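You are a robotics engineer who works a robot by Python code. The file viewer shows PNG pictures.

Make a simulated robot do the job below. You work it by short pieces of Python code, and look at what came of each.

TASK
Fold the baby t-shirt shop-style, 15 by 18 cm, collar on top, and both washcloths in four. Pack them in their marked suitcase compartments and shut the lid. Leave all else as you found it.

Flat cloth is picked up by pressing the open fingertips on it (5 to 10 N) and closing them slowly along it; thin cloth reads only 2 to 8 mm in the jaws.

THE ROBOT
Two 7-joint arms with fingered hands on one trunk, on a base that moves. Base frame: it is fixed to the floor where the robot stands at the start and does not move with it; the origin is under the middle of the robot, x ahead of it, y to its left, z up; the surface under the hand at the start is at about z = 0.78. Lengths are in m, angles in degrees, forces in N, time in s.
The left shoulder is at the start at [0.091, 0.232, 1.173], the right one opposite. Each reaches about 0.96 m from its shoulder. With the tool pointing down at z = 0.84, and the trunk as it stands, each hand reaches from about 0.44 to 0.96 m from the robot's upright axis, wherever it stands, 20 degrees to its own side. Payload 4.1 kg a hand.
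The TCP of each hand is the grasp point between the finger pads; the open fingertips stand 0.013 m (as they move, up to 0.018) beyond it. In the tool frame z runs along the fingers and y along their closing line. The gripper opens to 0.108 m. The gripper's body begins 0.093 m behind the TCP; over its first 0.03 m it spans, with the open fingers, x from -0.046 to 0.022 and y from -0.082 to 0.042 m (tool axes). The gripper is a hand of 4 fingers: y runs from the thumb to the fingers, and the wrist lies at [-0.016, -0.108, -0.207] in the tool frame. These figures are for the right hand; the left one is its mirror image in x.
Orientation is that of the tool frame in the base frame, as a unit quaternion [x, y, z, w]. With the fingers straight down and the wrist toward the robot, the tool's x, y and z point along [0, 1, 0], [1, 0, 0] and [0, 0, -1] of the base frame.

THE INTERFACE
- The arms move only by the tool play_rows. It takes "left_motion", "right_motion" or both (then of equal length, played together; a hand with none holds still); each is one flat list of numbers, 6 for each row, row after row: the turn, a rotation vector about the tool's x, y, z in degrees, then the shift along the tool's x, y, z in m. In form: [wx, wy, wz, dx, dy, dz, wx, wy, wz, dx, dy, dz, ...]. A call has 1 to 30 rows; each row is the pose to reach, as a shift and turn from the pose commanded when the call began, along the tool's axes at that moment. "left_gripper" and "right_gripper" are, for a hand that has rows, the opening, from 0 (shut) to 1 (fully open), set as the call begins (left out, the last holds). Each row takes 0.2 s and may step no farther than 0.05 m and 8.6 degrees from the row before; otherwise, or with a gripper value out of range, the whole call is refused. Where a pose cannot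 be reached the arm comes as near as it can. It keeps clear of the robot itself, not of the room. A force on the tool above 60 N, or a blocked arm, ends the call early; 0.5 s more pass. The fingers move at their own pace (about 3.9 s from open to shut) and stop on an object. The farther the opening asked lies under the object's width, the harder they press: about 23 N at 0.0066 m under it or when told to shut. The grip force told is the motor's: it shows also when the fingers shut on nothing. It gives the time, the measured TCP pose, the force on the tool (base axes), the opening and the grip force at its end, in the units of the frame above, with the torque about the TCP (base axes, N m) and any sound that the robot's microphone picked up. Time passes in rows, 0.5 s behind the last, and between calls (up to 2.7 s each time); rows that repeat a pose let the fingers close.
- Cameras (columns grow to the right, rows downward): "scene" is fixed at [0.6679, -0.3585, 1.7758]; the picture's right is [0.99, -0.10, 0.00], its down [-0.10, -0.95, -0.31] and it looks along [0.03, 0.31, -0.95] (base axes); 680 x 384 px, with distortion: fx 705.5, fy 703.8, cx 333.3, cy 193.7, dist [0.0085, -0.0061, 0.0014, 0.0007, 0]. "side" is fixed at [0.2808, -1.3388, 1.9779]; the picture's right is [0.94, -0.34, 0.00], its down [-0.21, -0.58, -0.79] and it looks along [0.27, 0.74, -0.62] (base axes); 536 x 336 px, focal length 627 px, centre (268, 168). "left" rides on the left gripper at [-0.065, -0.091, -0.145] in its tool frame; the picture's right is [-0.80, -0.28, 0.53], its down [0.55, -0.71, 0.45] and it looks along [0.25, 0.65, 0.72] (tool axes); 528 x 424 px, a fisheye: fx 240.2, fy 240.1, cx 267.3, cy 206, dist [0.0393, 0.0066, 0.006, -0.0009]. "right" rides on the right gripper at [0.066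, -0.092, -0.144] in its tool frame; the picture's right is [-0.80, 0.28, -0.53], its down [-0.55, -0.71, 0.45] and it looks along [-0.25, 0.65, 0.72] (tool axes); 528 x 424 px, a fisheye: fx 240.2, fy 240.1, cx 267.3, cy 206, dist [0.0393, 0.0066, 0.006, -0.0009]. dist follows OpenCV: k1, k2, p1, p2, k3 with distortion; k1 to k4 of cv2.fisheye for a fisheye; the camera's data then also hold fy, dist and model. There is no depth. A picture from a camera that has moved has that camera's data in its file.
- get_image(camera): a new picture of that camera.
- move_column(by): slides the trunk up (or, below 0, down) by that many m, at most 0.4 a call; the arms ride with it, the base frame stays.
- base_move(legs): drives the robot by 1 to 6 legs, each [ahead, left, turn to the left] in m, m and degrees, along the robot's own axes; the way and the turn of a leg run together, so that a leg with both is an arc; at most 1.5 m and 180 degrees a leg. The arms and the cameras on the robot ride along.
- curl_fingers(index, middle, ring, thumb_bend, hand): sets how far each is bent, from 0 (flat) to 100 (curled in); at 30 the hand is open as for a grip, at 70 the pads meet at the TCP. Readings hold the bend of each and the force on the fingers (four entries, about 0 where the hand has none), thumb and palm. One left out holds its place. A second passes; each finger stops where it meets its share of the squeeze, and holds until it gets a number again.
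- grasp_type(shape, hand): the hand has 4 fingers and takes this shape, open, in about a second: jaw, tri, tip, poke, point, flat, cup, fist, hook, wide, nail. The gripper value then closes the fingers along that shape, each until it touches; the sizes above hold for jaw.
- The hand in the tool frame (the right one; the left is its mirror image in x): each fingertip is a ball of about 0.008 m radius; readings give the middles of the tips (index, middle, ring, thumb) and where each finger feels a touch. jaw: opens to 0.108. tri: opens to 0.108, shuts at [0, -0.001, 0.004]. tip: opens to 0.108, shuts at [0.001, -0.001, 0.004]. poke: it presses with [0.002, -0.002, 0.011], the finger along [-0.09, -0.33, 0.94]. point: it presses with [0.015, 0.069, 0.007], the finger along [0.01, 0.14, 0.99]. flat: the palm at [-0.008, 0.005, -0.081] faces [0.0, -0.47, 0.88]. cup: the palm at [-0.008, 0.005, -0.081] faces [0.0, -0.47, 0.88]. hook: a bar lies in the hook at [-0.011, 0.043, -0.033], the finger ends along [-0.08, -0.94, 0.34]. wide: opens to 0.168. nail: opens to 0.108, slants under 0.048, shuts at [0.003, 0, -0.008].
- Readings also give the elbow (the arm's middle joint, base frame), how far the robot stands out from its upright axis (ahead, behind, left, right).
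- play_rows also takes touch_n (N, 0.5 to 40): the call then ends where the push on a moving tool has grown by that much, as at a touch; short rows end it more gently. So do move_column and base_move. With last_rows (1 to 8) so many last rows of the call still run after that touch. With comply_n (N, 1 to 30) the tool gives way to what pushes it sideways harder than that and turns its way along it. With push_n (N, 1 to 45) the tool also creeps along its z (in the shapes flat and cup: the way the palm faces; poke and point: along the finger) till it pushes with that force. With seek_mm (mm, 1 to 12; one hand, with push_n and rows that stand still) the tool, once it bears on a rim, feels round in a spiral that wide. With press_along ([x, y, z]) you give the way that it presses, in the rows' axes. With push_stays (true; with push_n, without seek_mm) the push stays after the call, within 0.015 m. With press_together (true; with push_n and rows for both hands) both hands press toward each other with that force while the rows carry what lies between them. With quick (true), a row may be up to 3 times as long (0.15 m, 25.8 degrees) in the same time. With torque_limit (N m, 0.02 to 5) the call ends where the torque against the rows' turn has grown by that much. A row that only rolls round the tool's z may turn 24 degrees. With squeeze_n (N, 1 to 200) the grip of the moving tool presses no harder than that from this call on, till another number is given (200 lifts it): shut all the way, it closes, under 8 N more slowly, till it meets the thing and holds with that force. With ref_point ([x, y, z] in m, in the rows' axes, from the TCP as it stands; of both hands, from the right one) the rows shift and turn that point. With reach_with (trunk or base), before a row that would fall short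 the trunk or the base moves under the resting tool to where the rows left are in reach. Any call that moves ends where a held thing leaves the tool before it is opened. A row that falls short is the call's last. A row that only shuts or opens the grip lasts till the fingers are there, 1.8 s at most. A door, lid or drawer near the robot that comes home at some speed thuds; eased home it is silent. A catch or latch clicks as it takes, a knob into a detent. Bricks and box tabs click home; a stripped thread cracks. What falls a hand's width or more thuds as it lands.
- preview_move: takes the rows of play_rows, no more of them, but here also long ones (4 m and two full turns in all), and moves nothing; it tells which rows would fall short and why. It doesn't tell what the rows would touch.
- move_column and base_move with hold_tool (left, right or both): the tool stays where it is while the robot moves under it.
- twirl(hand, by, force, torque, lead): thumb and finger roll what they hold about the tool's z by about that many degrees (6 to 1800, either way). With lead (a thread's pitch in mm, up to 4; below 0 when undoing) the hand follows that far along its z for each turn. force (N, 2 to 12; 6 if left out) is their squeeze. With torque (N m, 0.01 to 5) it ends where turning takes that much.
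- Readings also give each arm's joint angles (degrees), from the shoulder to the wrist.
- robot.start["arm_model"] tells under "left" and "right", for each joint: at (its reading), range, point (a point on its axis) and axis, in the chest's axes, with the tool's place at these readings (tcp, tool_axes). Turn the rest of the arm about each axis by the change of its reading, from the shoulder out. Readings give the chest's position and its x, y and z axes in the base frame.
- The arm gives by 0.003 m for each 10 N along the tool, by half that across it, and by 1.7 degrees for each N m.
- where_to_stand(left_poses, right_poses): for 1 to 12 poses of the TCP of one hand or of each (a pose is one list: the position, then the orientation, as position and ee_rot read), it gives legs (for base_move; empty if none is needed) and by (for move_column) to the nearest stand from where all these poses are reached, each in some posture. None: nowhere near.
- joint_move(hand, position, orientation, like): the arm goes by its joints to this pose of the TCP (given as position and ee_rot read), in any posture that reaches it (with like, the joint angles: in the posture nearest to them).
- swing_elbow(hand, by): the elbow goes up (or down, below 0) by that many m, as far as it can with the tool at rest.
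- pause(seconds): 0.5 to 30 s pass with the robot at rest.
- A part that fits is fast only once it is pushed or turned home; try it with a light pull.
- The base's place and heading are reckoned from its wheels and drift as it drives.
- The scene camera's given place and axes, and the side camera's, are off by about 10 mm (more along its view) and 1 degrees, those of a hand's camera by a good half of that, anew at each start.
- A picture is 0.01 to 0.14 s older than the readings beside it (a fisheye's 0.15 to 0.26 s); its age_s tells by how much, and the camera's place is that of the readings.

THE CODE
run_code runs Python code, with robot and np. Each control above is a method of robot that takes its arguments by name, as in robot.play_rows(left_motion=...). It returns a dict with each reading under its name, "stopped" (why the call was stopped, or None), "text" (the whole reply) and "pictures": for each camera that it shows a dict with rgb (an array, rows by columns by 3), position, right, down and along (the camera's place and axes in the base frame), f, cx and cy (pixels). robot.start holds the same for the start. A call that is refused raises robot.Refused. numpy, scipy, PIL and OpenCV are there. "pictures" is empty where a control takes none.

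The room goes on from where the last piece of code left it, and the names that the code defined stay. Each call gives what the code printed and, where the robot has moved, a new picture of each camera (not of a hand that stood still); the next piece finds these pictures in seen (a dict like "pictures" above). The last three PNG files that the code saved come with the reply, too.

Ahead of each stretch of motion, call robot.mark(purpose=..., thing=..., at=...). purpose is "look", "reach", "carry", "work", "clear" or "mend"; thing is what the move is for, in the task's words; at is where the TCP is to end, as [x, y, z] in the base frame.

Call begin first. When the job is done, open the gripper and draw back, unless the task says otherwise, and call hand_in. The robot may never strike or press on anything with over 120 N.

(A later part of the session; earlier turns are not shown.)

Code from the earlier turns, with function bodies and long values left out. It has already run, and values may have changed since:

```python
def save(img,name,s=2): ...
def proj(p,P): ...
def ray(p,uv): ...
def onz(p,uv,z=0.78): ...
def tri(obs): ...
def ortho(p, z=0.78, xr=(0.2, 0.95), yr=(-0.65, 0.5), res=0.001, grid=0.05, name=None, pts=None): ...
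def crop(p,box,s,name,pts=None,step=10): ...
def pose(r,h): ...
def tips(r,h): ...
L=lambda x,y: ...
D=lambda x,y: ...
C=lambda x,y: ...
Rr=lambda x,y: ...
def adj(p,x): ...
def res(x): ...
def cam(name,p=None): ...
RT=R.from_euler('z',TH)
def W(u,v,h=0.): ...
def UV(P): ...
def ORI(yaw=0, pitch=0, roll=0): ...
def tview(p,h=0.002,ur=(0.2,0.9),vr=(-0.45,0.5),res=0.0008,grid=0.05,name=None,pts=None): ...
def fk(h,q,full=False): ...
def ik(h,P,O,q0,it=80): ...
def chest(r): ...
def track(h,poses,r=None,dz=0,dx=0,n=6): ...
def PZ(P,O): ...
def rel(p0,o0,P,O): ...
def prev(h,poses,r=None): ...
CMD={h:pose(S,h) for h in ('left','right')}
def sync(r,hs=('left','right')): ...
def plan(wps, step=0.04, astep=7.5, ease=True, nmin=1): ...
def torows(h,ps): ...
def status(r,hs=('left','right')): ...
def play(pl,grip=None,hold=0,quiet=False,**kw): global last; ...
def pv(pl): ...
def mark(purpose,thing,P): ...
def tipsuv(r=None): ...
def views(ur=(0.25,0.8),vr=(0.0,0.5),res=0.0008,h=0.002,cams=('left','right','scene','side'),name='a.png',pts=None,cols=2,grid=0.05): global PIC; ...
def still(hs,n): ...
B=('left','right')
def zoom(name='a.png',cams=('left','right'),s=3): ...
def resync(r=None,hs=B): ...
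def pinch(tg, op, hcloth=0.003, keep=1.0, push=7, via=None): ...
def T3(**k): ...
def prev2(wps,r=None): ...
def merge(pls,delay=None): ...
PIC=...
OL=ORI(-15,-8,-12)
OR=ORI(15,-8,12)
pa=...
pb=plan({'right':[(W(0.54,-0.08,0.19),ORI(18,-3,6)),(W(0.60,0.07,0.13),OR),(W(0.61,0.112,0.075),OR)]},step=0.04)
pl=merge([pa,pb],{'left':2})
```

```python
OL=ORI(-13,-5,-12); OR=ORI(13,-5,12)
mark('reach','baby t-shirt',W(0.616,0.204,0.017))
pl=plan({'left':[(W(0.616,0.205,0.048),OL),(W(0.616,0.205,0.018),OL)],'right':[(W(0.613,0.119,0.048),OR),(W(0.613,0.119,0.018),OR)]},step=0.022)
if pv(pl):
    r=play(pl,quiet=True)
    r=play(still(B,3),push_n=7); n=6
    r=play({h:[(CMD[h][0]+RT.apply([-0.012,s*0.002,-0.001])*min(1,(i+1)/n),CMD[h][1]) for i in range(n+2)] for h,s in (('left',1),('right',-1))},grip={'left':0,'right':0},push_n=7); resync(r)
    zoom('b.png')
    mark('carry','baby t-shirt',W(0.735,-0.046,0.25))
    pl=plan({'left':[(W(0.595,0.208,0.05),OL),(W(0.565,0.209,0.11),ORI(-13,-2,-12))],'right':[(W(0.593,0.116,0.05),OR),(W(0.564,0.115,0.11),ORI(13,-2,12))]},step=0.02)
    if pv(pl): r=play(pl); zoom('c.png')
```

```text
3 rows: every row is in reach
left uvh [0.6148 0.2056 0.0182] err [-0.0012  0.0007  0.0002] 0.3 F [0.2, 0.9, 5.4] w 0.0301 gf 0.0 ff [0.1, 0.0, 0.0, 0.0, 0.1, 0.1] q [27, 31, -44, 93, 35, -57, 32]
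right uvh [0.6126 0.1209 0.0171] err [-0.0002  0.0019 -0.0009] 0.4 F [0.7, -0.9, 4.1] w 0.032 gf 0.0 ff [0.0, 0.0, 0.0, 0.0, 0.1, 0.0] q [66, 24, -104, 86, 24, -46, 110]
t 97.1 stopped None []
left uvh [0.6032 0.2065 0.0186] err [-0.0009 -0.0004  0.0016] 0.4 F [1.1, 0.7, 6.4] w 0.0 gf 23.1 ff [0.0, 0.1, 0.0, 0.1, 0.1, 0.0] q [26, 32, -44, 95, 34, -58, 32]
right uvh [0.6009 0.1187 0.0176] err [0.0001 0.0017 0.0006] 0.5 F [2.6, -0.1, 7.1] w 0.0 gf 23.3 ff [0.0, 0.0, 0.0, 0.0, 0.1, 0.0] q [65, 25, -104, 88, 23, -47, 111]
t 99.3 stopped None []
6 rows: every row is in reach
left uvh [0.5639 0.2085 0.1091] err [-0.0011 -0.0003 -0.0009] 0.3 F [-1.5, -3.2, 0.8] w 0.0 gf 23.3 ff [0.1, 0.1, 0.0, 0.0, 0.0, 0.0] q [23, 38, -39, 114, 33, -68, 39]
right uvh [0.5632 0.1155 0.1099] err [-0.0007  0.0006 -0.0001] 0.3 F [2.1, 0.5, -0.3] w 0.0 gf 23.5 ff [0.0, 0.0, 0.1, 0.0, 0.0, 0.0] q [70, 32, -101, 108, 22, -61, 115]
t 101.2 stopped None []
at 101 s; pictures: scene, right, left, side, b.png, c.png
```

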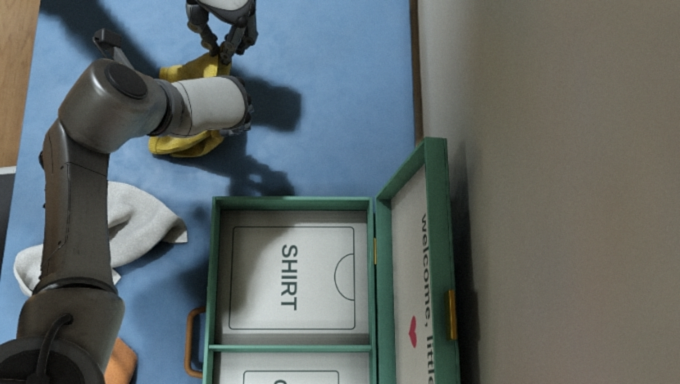

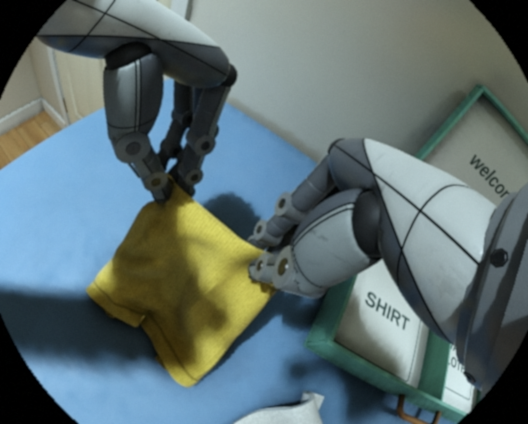

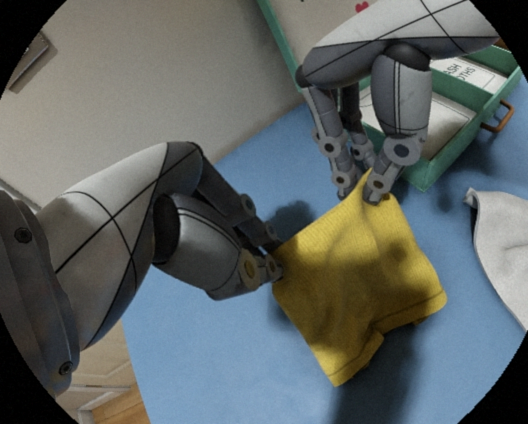

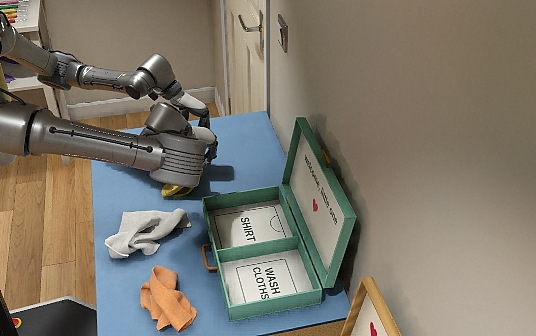

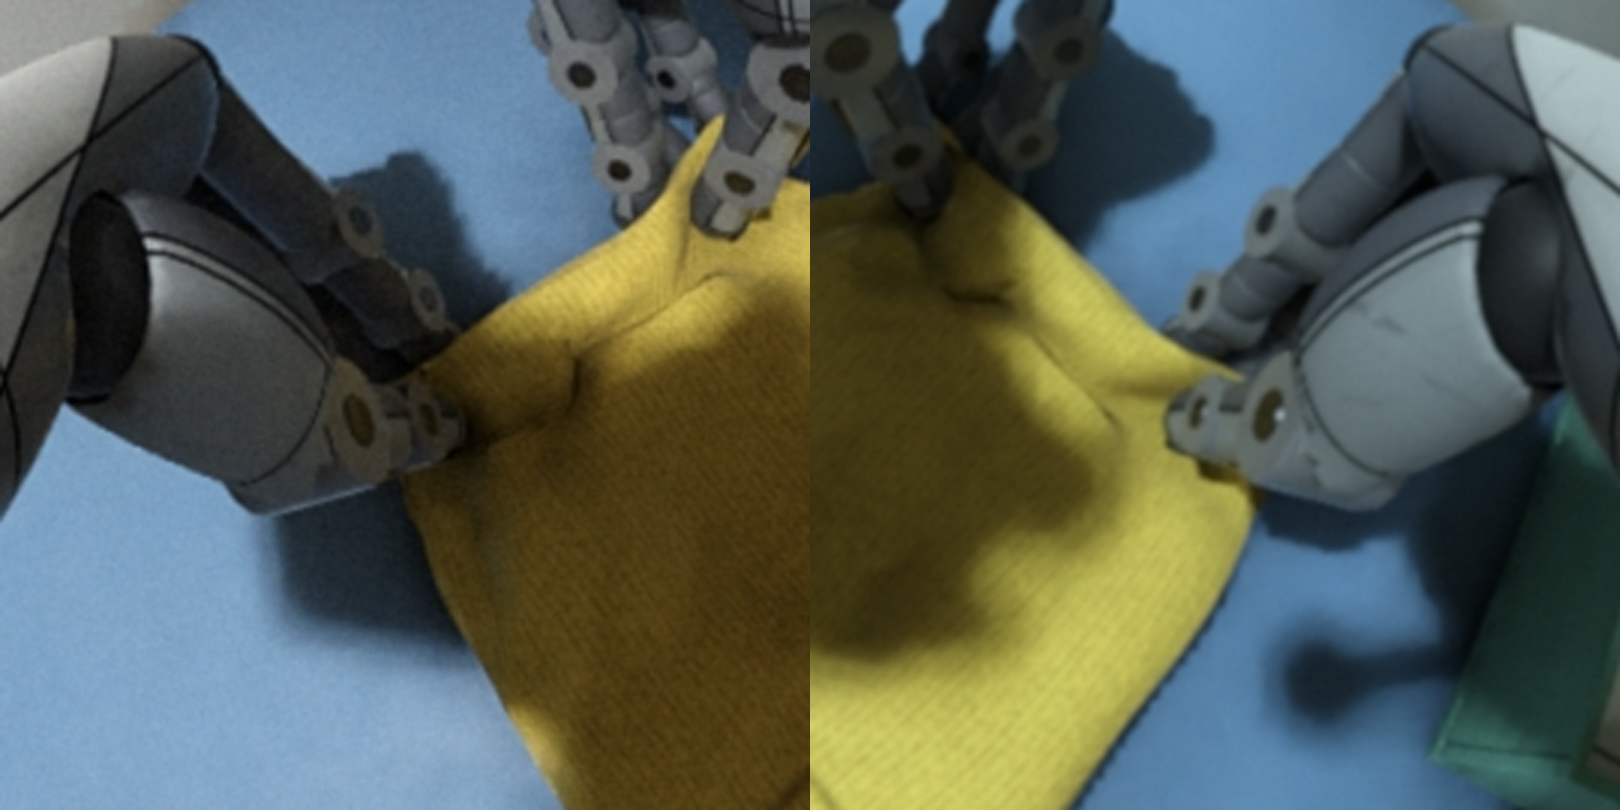

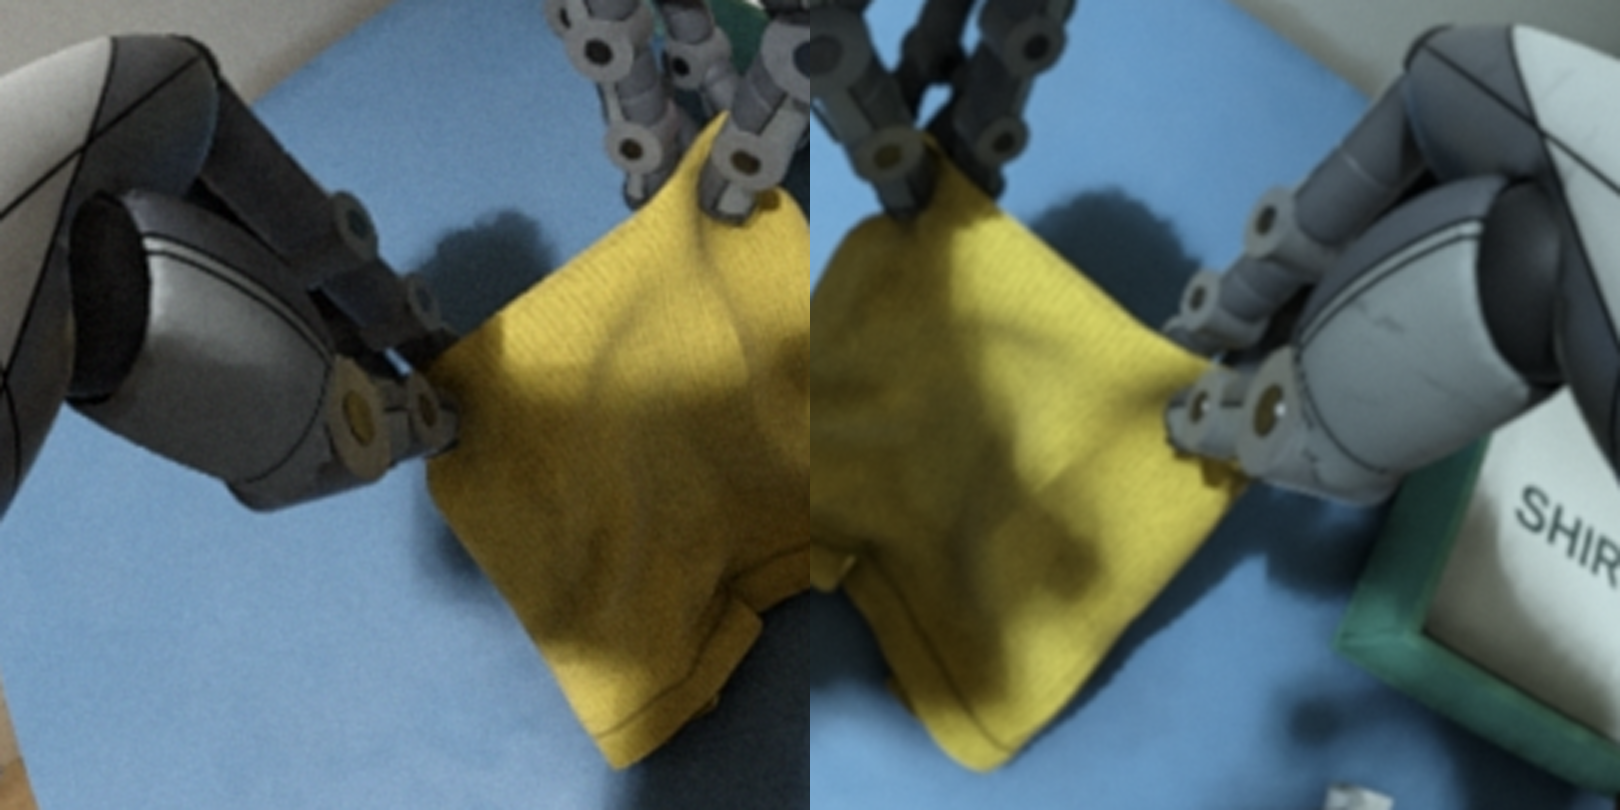

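```python
def two(u,vc,hh,p,d=0.047,yaw=13,roll=12): return (W(u,vc+d,hh),ORI(-yaw,p,-roll)),(W(u,vc-d,hh),ORI(yaw,p,roll))
def plan2(ps,**k): return plan({'left':[a[0] for a in ps],'right':[a[1] for a in ps]},**k)
pl=plan2([two(0.555,0.155,0.20,0),two(0.61,0.07,0.255,3),two(0.70,-0.055,0.26,8),two(0.738,-0.091,0.245,10)],step=0.03)
if pv(pl):
    r=play(pl)
    PIC={c:cam(c) for c in ('left','right','scene','side')}
    crop(PIC['scene'],(180,100,480,384),3,'a.png'); crop(PIC['side'],(170,60,370,300),4,'c.png'); zoom('b.png')
```

```text
16 rows: every row is in reach
left uvh [ 0.7361 -0.0453  0.2442] err [-0.002  -0.0011 -0.0008] 0.3 F [-0.7, -1.3, 0.4] w 0.0 gf 23.5 ff [0.0, 0.1, 0.1, 0.0, 0.1, 0.0] q [56, 12, -52, 85, 23, -66, 57]
right uvh [ 0.7368 -0.1388  0.2453] err [-0.0013 -0.0006  0.0003] 0.2 F [1.2, 2.6, 0.2] w 0.0 gf 23.0 ff [0.1, 0.0, 0.0, 0.1, 0.1, 0.0] q [73, 66, -96, 107, 24, -34, 98]
t 105.1 stopped None []
at 107 s; pictures: scene, right, left, side, a.png, c.png, b.png
```

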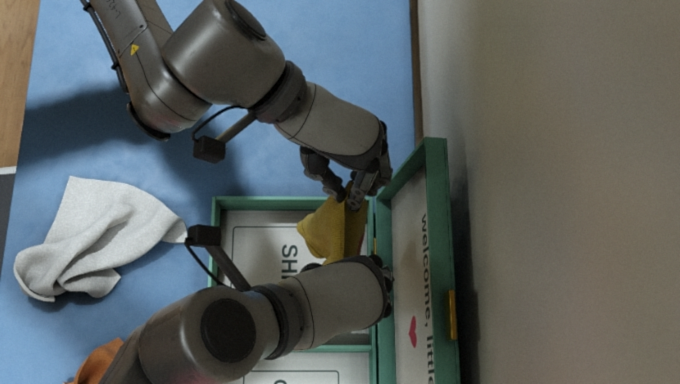

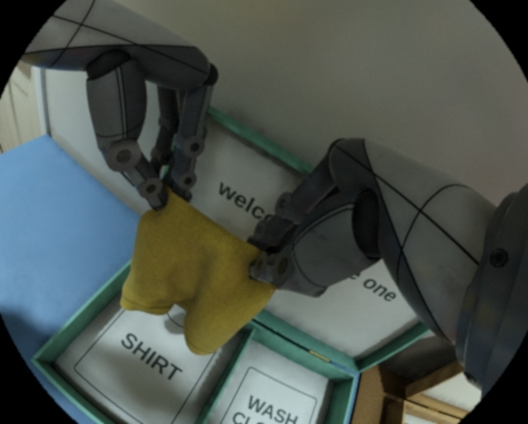

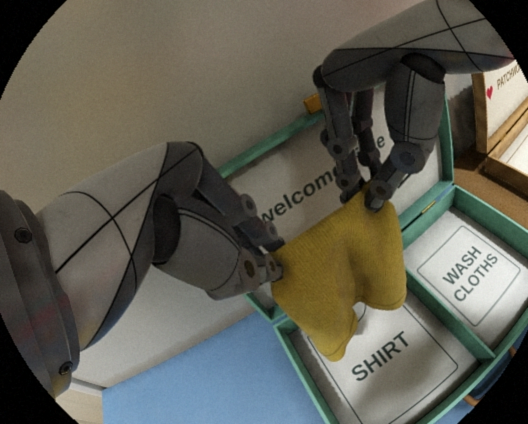

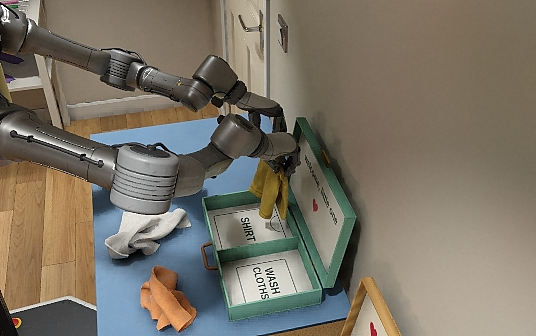

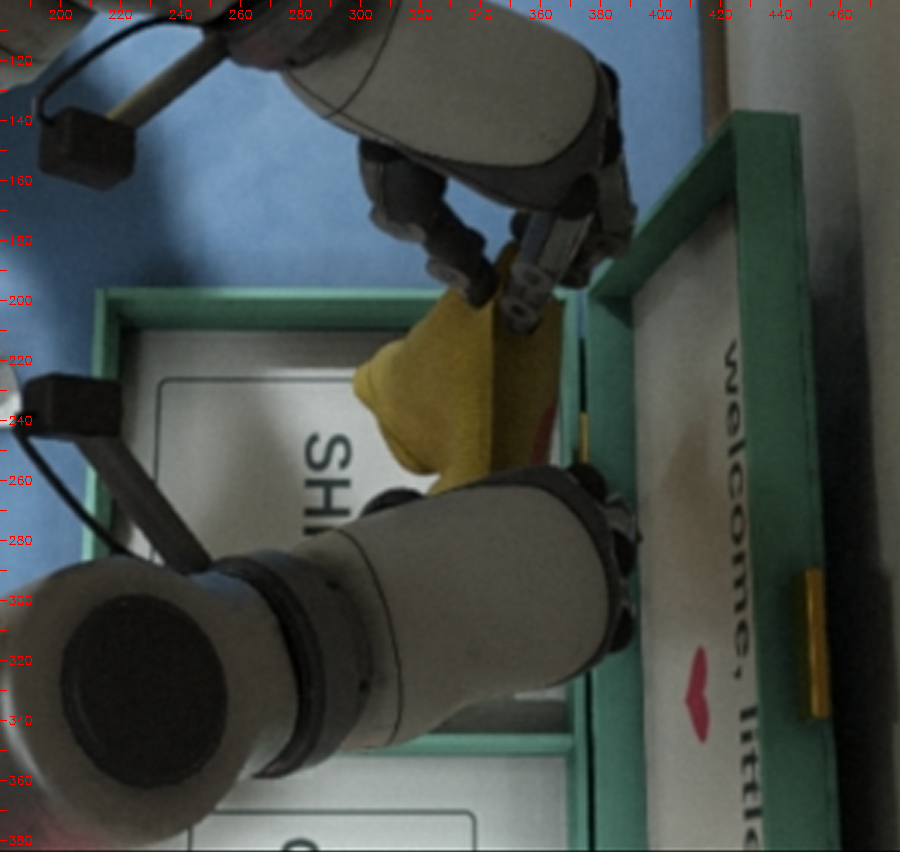

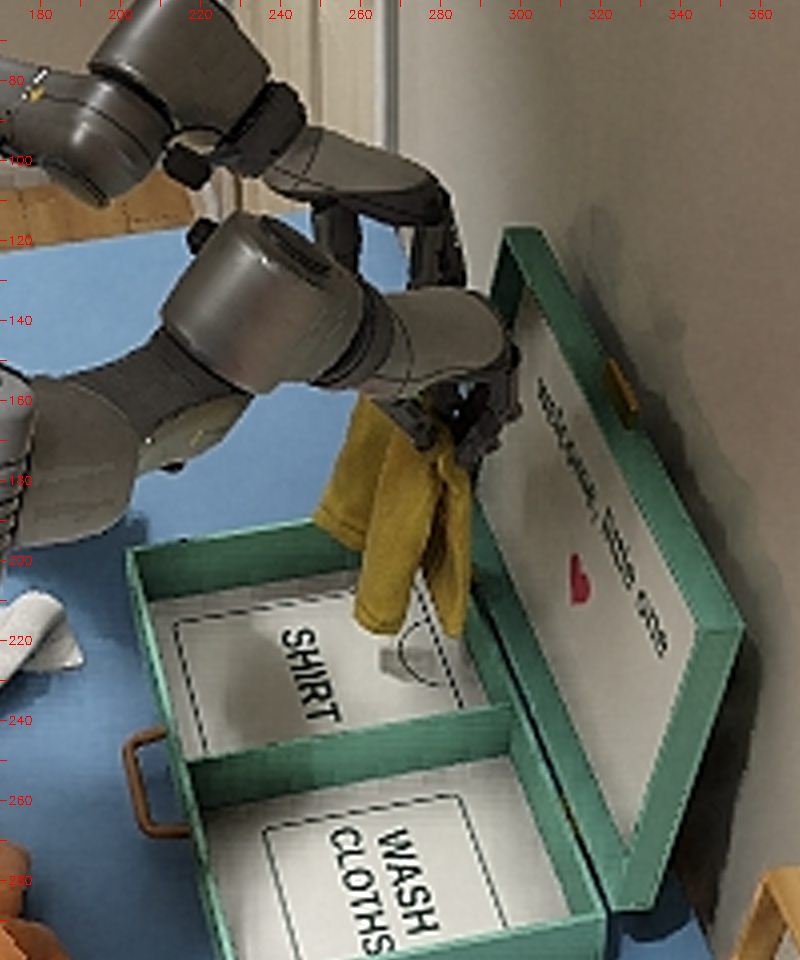

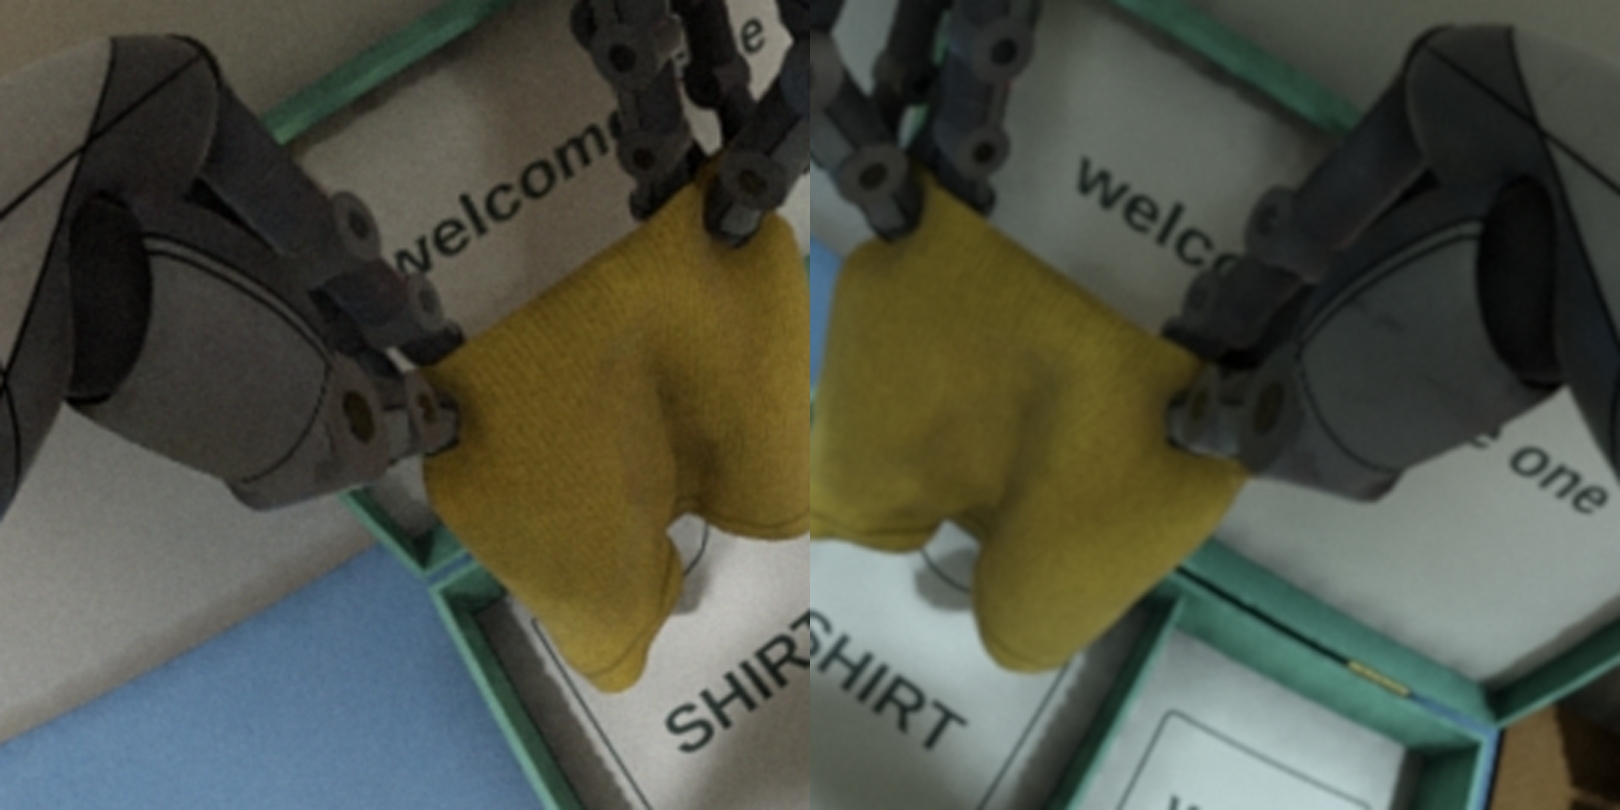

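```python
print('hem L');T3(right=(121,305),side=(249,190),left=(335,361),scene=(298,227))
print('hem R');T3(right=(200,354),side=(259,216),left=(385,309))
print('hem mid');T3(right=(175,303),left=(359,301))
print('lid heart tip');T3(left=(354.5,204.5),side=(314,211)) if False else None
print('w of welcome');T3(right=(219,182),left=(257,216),side=(304.5,154.5),scene=(421,214))
pR=PIC['side']
for uv in [(284,219),(287,216)]:
    d=ray(pR,uv); dv=RT.inv().apply(d); o=UV(pR['position']); t=(-0.15-o[1])/dv[1]; print('collar R at v=-0.15',(o+t*dv).round(3))
for n,uv in [('inner FL',(217,201)),('inner BL',(367,200)),('div F',(210,344)),('div B',(370,345))]: print(n,UV(onz(PIC['scene'],uv,0.836)).round(4))
```

```text
hem L
[ 0.6745 -0.0405  0.0998] [[0.7, 2.2], [-0.5, 0.1], [-0.4, -2.1], [0.3, -2.2]]
hem R
[ 0.6877 -0.1317  0.0843] [[-7.9, -4.0], [2.0, 0.1], [7.6, -2.2]]
hem mid
[ 0.698  -0.0931  0.1541] [[-1.0, 1.5], [-1.0, -1.4]]
lid heart tip
w of welcome
[ 0.8219 -0.0553  0.2062] [[2.5, 1.4], [-0.6, 1.6], [-0.4, -0.5], [0.6, -0.5]]
collar R at v=-0.15 [ 0.745 -0.15   0.078]
collar R at v=-0.15 [ 0.753 -0.15   0.087]
inner FL [0.5593 0.0056 0.055 ]
inner BL [0.7685 0.0083 0.055 ]
div F [ 0.5603 -0.1904  0.055 ]
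div B [ 0.7695 -0.1913  0.055 ]
at 107 s; pictures: none, as the robot has not moved
```

```python
mark('carry','baby t-shirt',W(0.598,-0.044,0.058))
pl=plan2([two(0.737,-0.091,0.21,13),two(0.755,-0.091,0.193,26),two(0.770,-0.091,0.183,38)],step=0.022,astep=6)
if pv(pl):
    r=play(pl)
    PIC={c:cam(c) for c in ('left','right','scene','side')}
    crop(PIC['scene'],(180,100,480,384),3,'a.png'); crop(PIC['side'],(200,120,340,280),6,'c.png')
```

```text
7 rows: every row is in reach
left uvh [ 0.7695 -0.0448  0.183 ] err [-0.0006 -0.0008  0.    ] 0.1 F [-0.8, -0.6, -0.2] w 0.0 gf 22.8 ff [0.1, 0.1, 0.0, 0.0, 0.0, 0.0] q [38, 3, -47, 70, -30, -34, 76]
right uvh [ 0.7696 -0.139   0.1828] err [-0.0005 -0.0009 -0.0002] 0.2 F [0.7, 1.2, -0.3] w 0.0 gf 23.2 ff [0.0, 0.0, 0.0, 0.1, 0.1, 0.0] q [40, 54, -68, 91, -35, -36, 122]
t 109.1 stopped None []
at 110 s; pictures: scene, right, left, side, a.png, c.png
```

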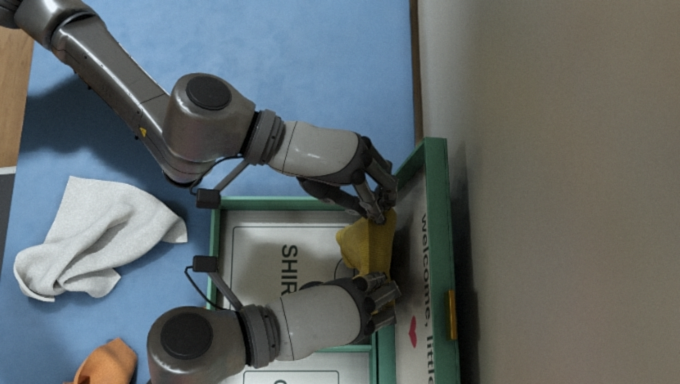

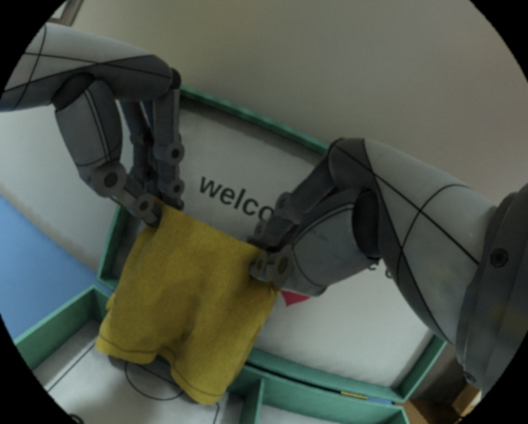

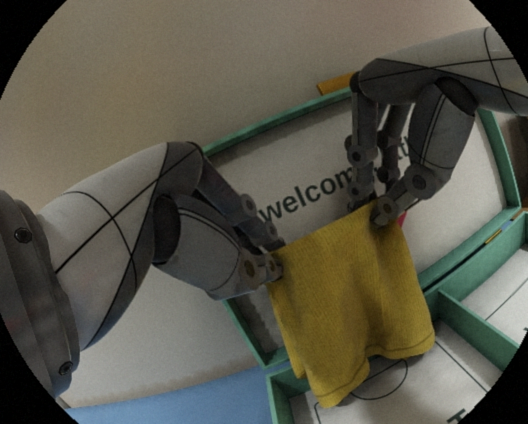

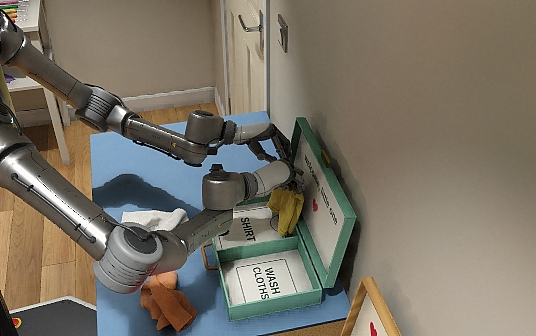

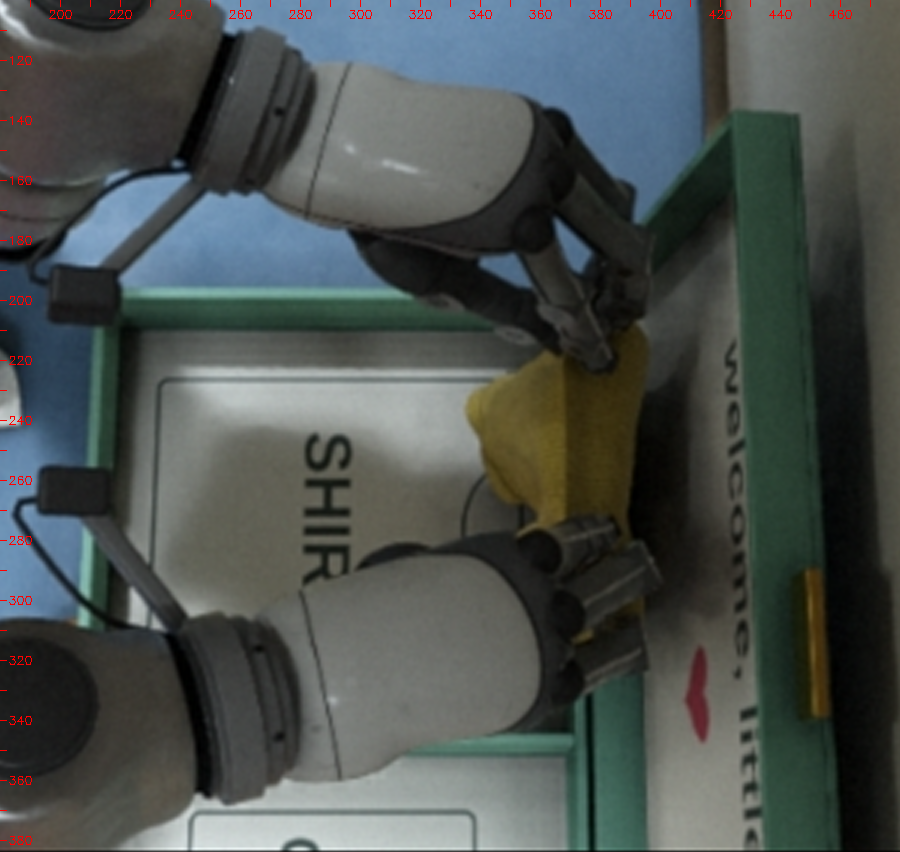

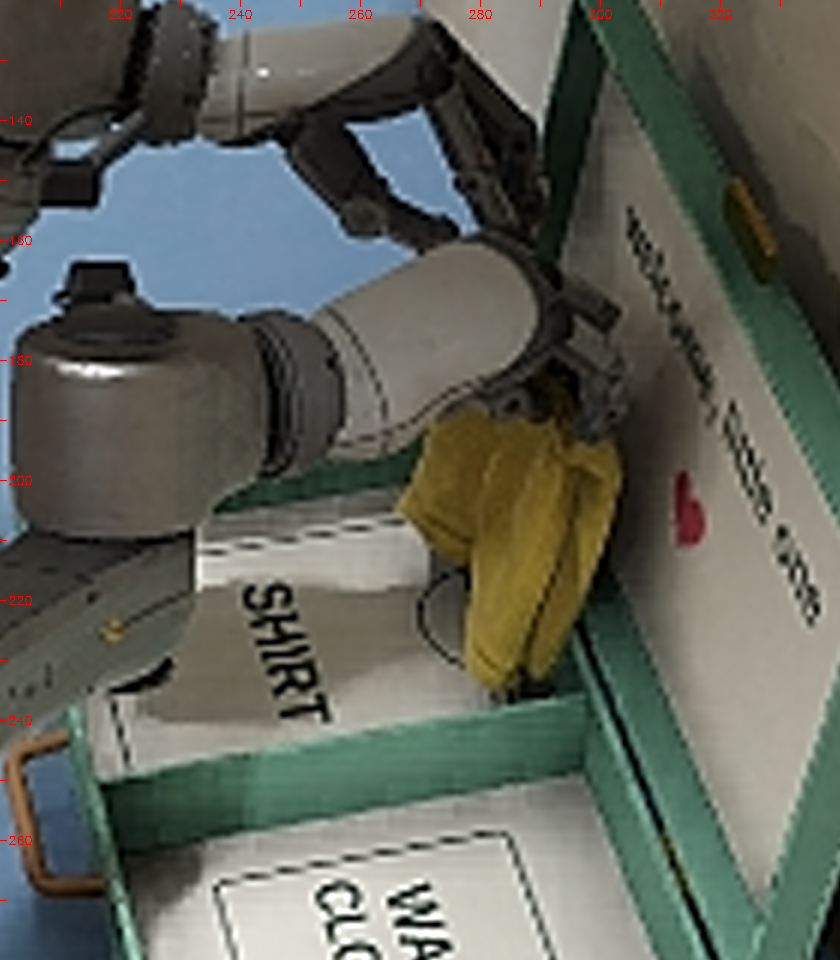

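```python
pl=plan2([two(0.765,-0.091,0.164,38),two(0.725,-0.091,0.158,38),two(0.682,-0.091,0.145,35),two(0.648,-0.091,0.118,30)],step=0.018,astep=5)
if pv(pl):
    r=play(pl)
    PIC={c:cam(c) for c in ('left','right','scene','side')}
    crop(PIC['scene'],(180,130,430,384),3.5,'a.png'); crop(PIC['side'],(200,140,340,280),6,'c.png')
```

```text
10 rows: every row is in reach
left uvh [ 0.6469 -0.0454  0.1176] err [-0.0013 -0.0013 -0.0004] 0.5 F [-0.1, -1.5, 2.0] w 0.0 gf 22.7 ff [0.0, 0.0, 0.0, 0.1, 0.1, 0.0] q [26, 8, -55, 87, -28, -45, 72]
right uvh [ 0.6479 -0.1397  0.1176] err [-0.0002 -0.0017 -0.0004] 0.4 F [1.1, 1.5, 0.7] w 0.0 gf 23.2 ff [0.1, 0.0, 0.0, 0.0, 0.0, 0.0] q [31, 57, -73, 105, -35, -44, 118]
t 112.3 stopped None []
at 112 s; pictures: scene, right, left, side, a.png, c.png
```

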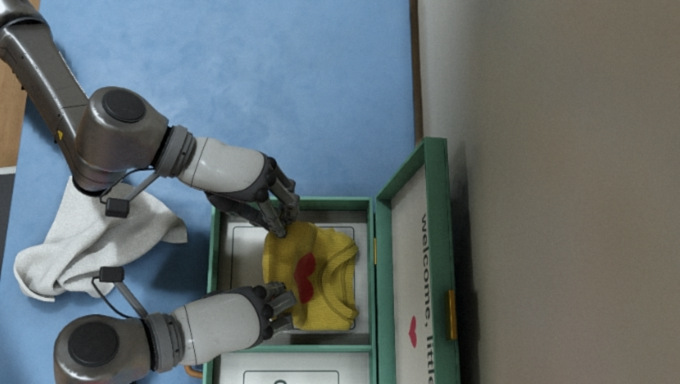

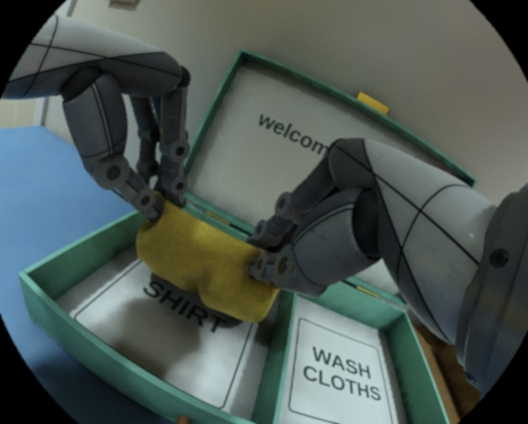

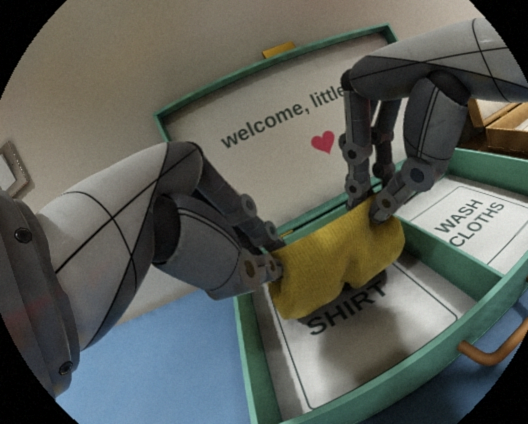

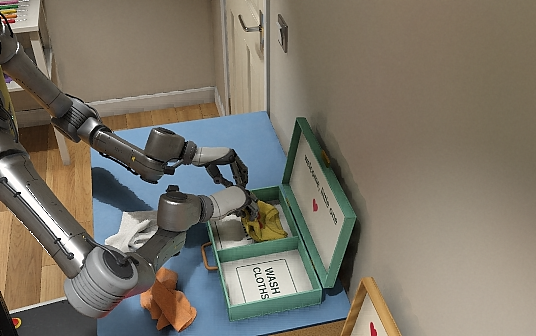

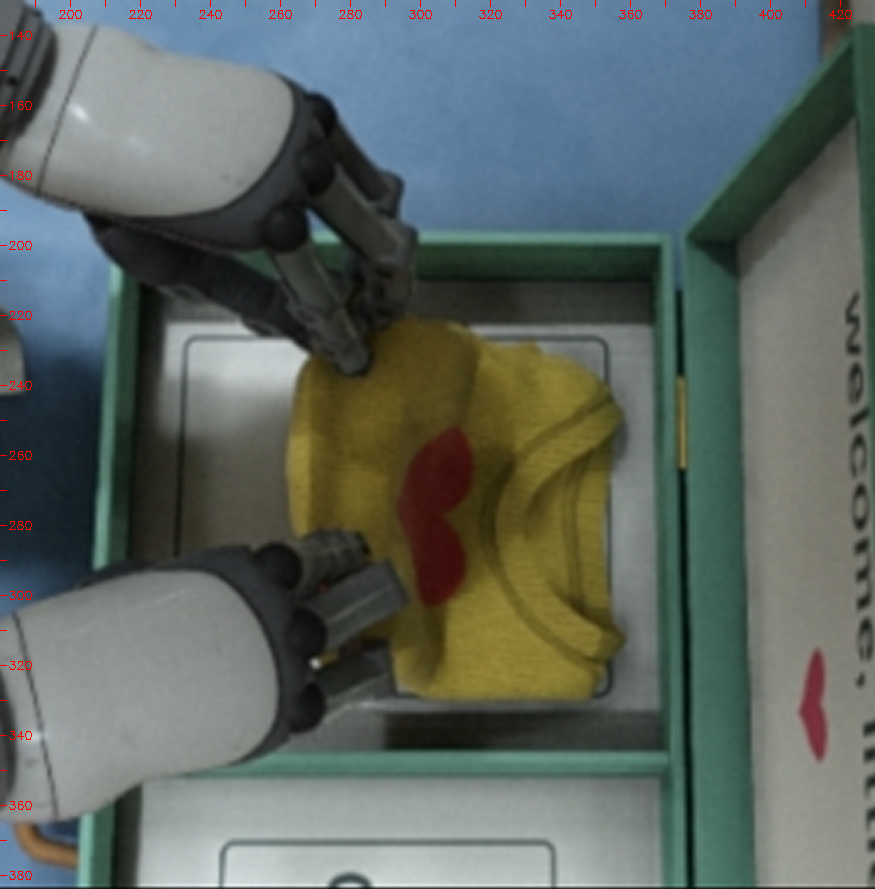

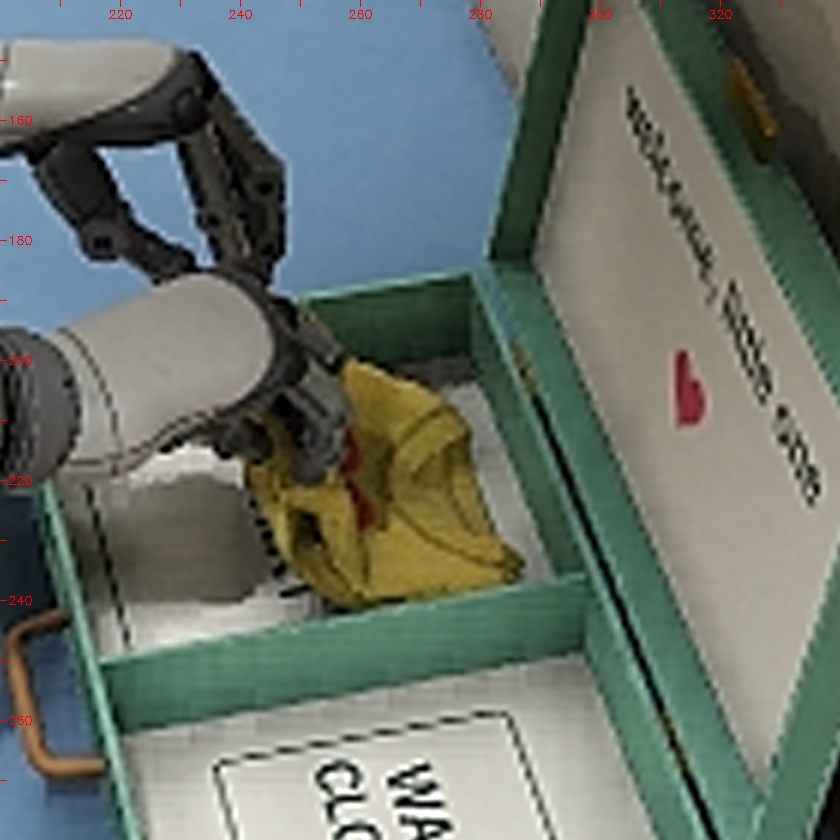

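```python
pl=plan2([two(0.618,-0.090,0.087,22),two(0.599,-0.089,0.057,15)],step=0.016,astep=4)
if pv(pl):
    r=play(pl,touch_n=8)
    PIC={c:cam(c) for c in ('left','right','scene','side')}
    crop(PIC['scene'],(160,130,410,384),3.5,'a.png'); crop(PIC['side'],(180,140,320,280),6,'c.png'); zoom('b.png')
```

```text
6 rows: every row is in reach
left uvh [ 0.5984 -0.043   0.0559] err [-0.0007 -0.0009 -0.0011] 0.3 F [0.2, -1.4, 0.7] w 0.0 gf 23.2 ff [0.0, 0.0, 0.0, 0.1, 0.0, 0.0] q [26, 11, -60, 91, -10, -53, 65]
right uvh [ 0.5987 -0.1366  0.0569] err [-0.0004 -0.0006 -0.0001] 0.5 F [2.3, 1.0, -0.3] w 0.0 gf 23.2 ff [0.0, 0.0, 0.0, 0.0, 0.0, 0.1] q [34, 58, -81, 107, -20, -42, 112]
t 116.1 stopped None []
at 117 s; pictures: scene, right, left, side, a.png, c.png, b.png
```

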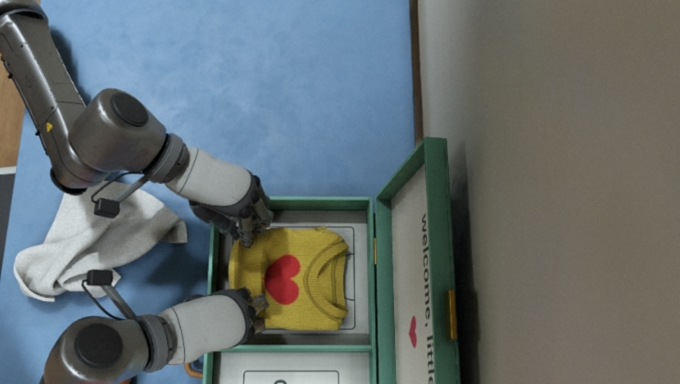

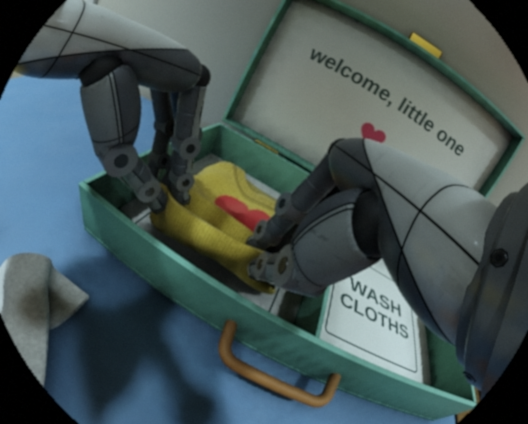

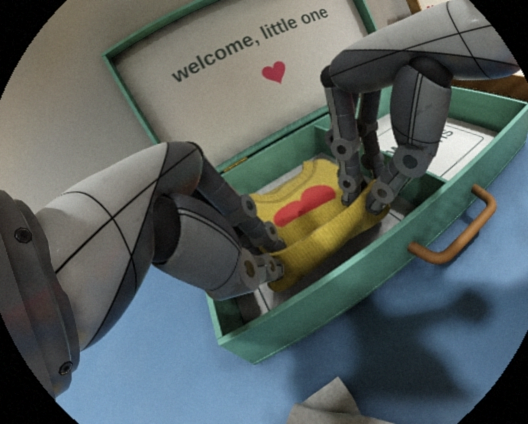

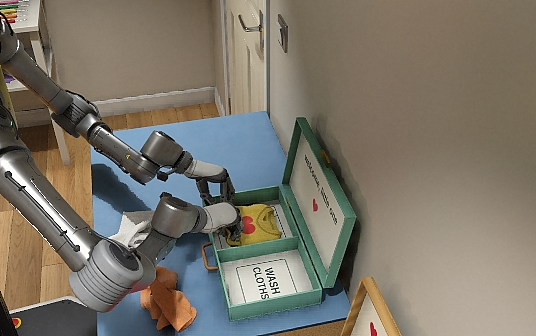

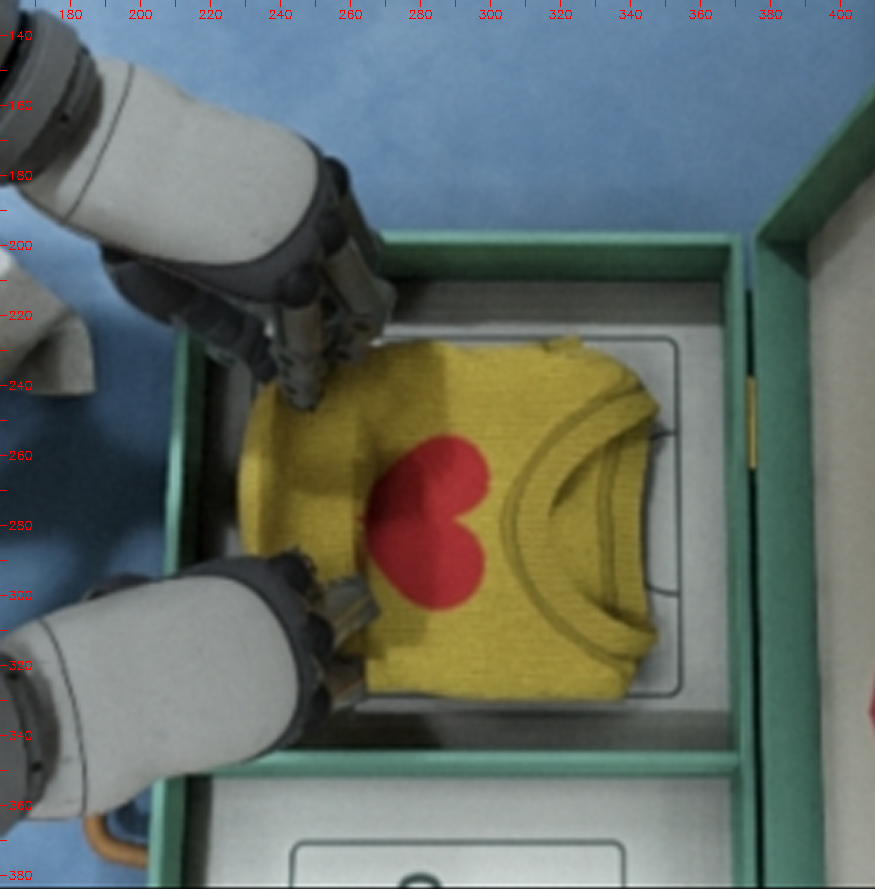

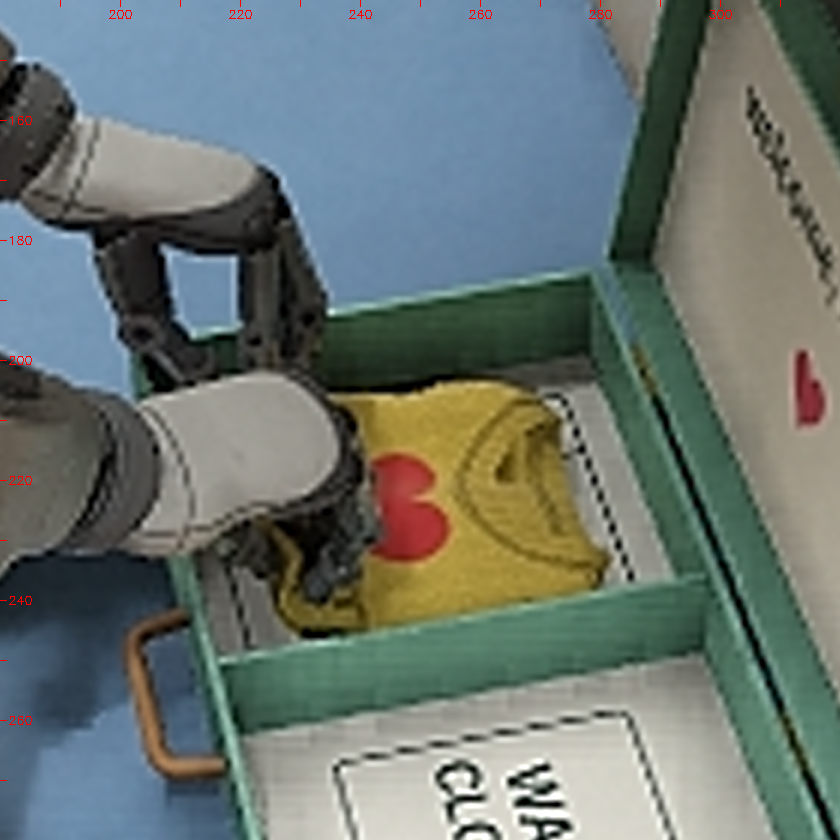

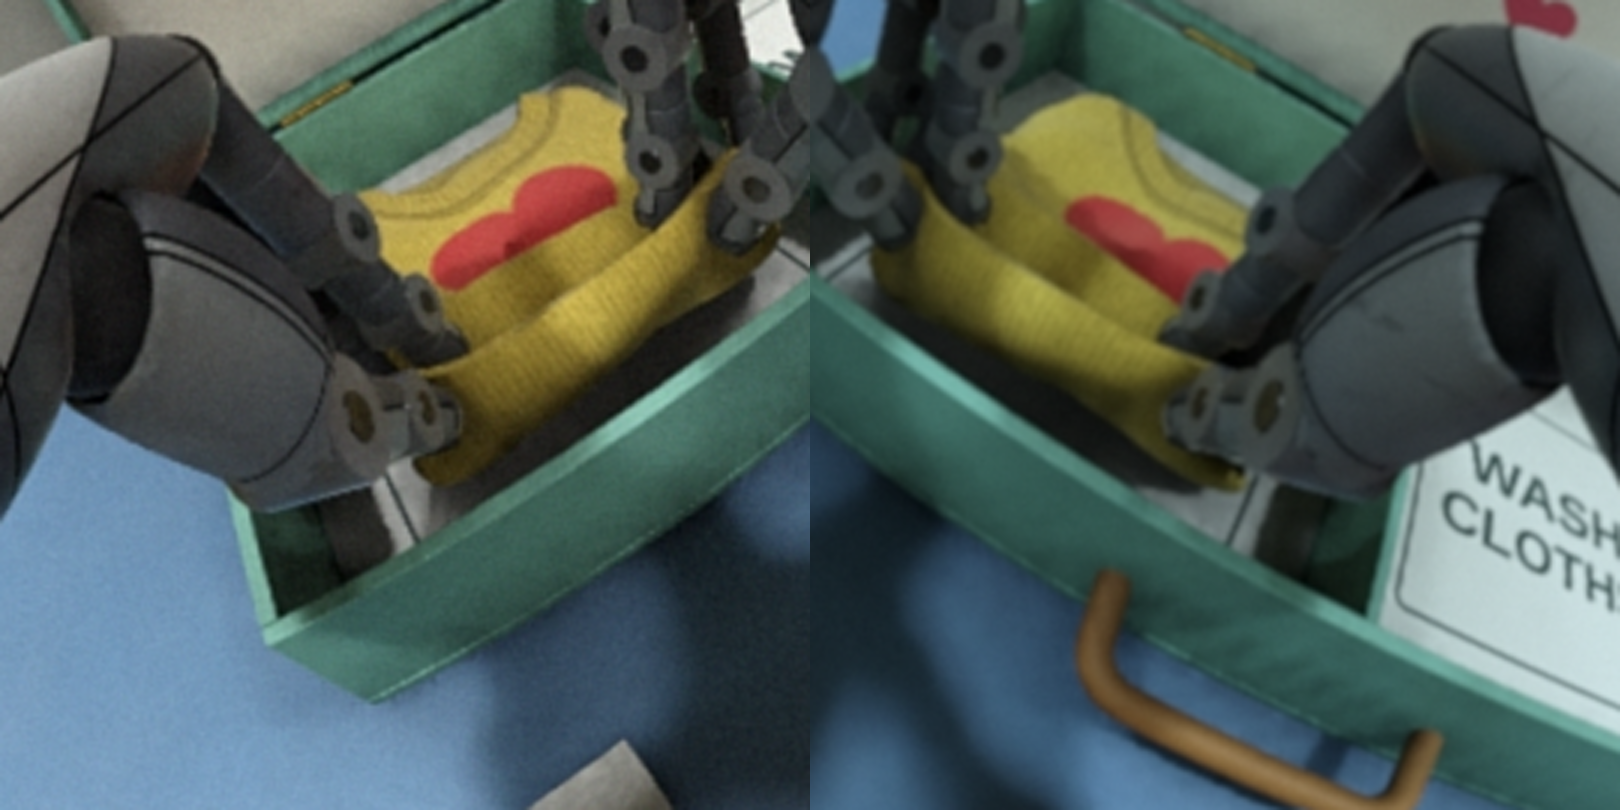

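```python
r=play(plan2([two(0.606,-0.089,0.052,15)],step=0.004),quiet=True)
mark('clear','baby t-shirt',W(0.58,-0.03,0.14))
r=play(plan2([two(0.609,-0.089,0.056,15)],step=0.002,nmin=3),grip={'left':0.18,'right':0.18},quiet=True)
pl=plan2([two(0.603,-0.089,0.085,14),two(0.57,-0.089,0.15,8,d=0.085)],step=0.025)
if pv(pl): r=play(pl)
views(ur=(0.5,0.82),vr=(-0.25,0.07),res=0.0005,h=0.022); crop(PIC['side'],(180,160,320,280),6,'c.png')
```

```text
6 rows: every row is in reach
left uvh [ 0.5683 -0.0036  0.1495] err [-0.0016  0.0006 -0.0005] 0.2 F [-1.3, 0.6, -0.1] w 0.0203 gf 0.2 ff [0.0, 0.0, 0.0, 0.1, 0.1, 0.0] q [31, 18, -56, 112, 6, -74, 59]
right uvh [ 0.5692 -0.1731  0.15  ] err [-0.0007  0.001   0.    ] 0.6 F [1.0, 1.7, -1.6] w 0.0209 gf 0.0 ff [0.0, 0.0, 0.1, 0.0, 0.1, 0.0] q [45, 73, -86, 125, -2, -44, 106]
t 121.6 stopped None []
at 122 s; pictures: scene, right, left, side, a.png, c.png
```

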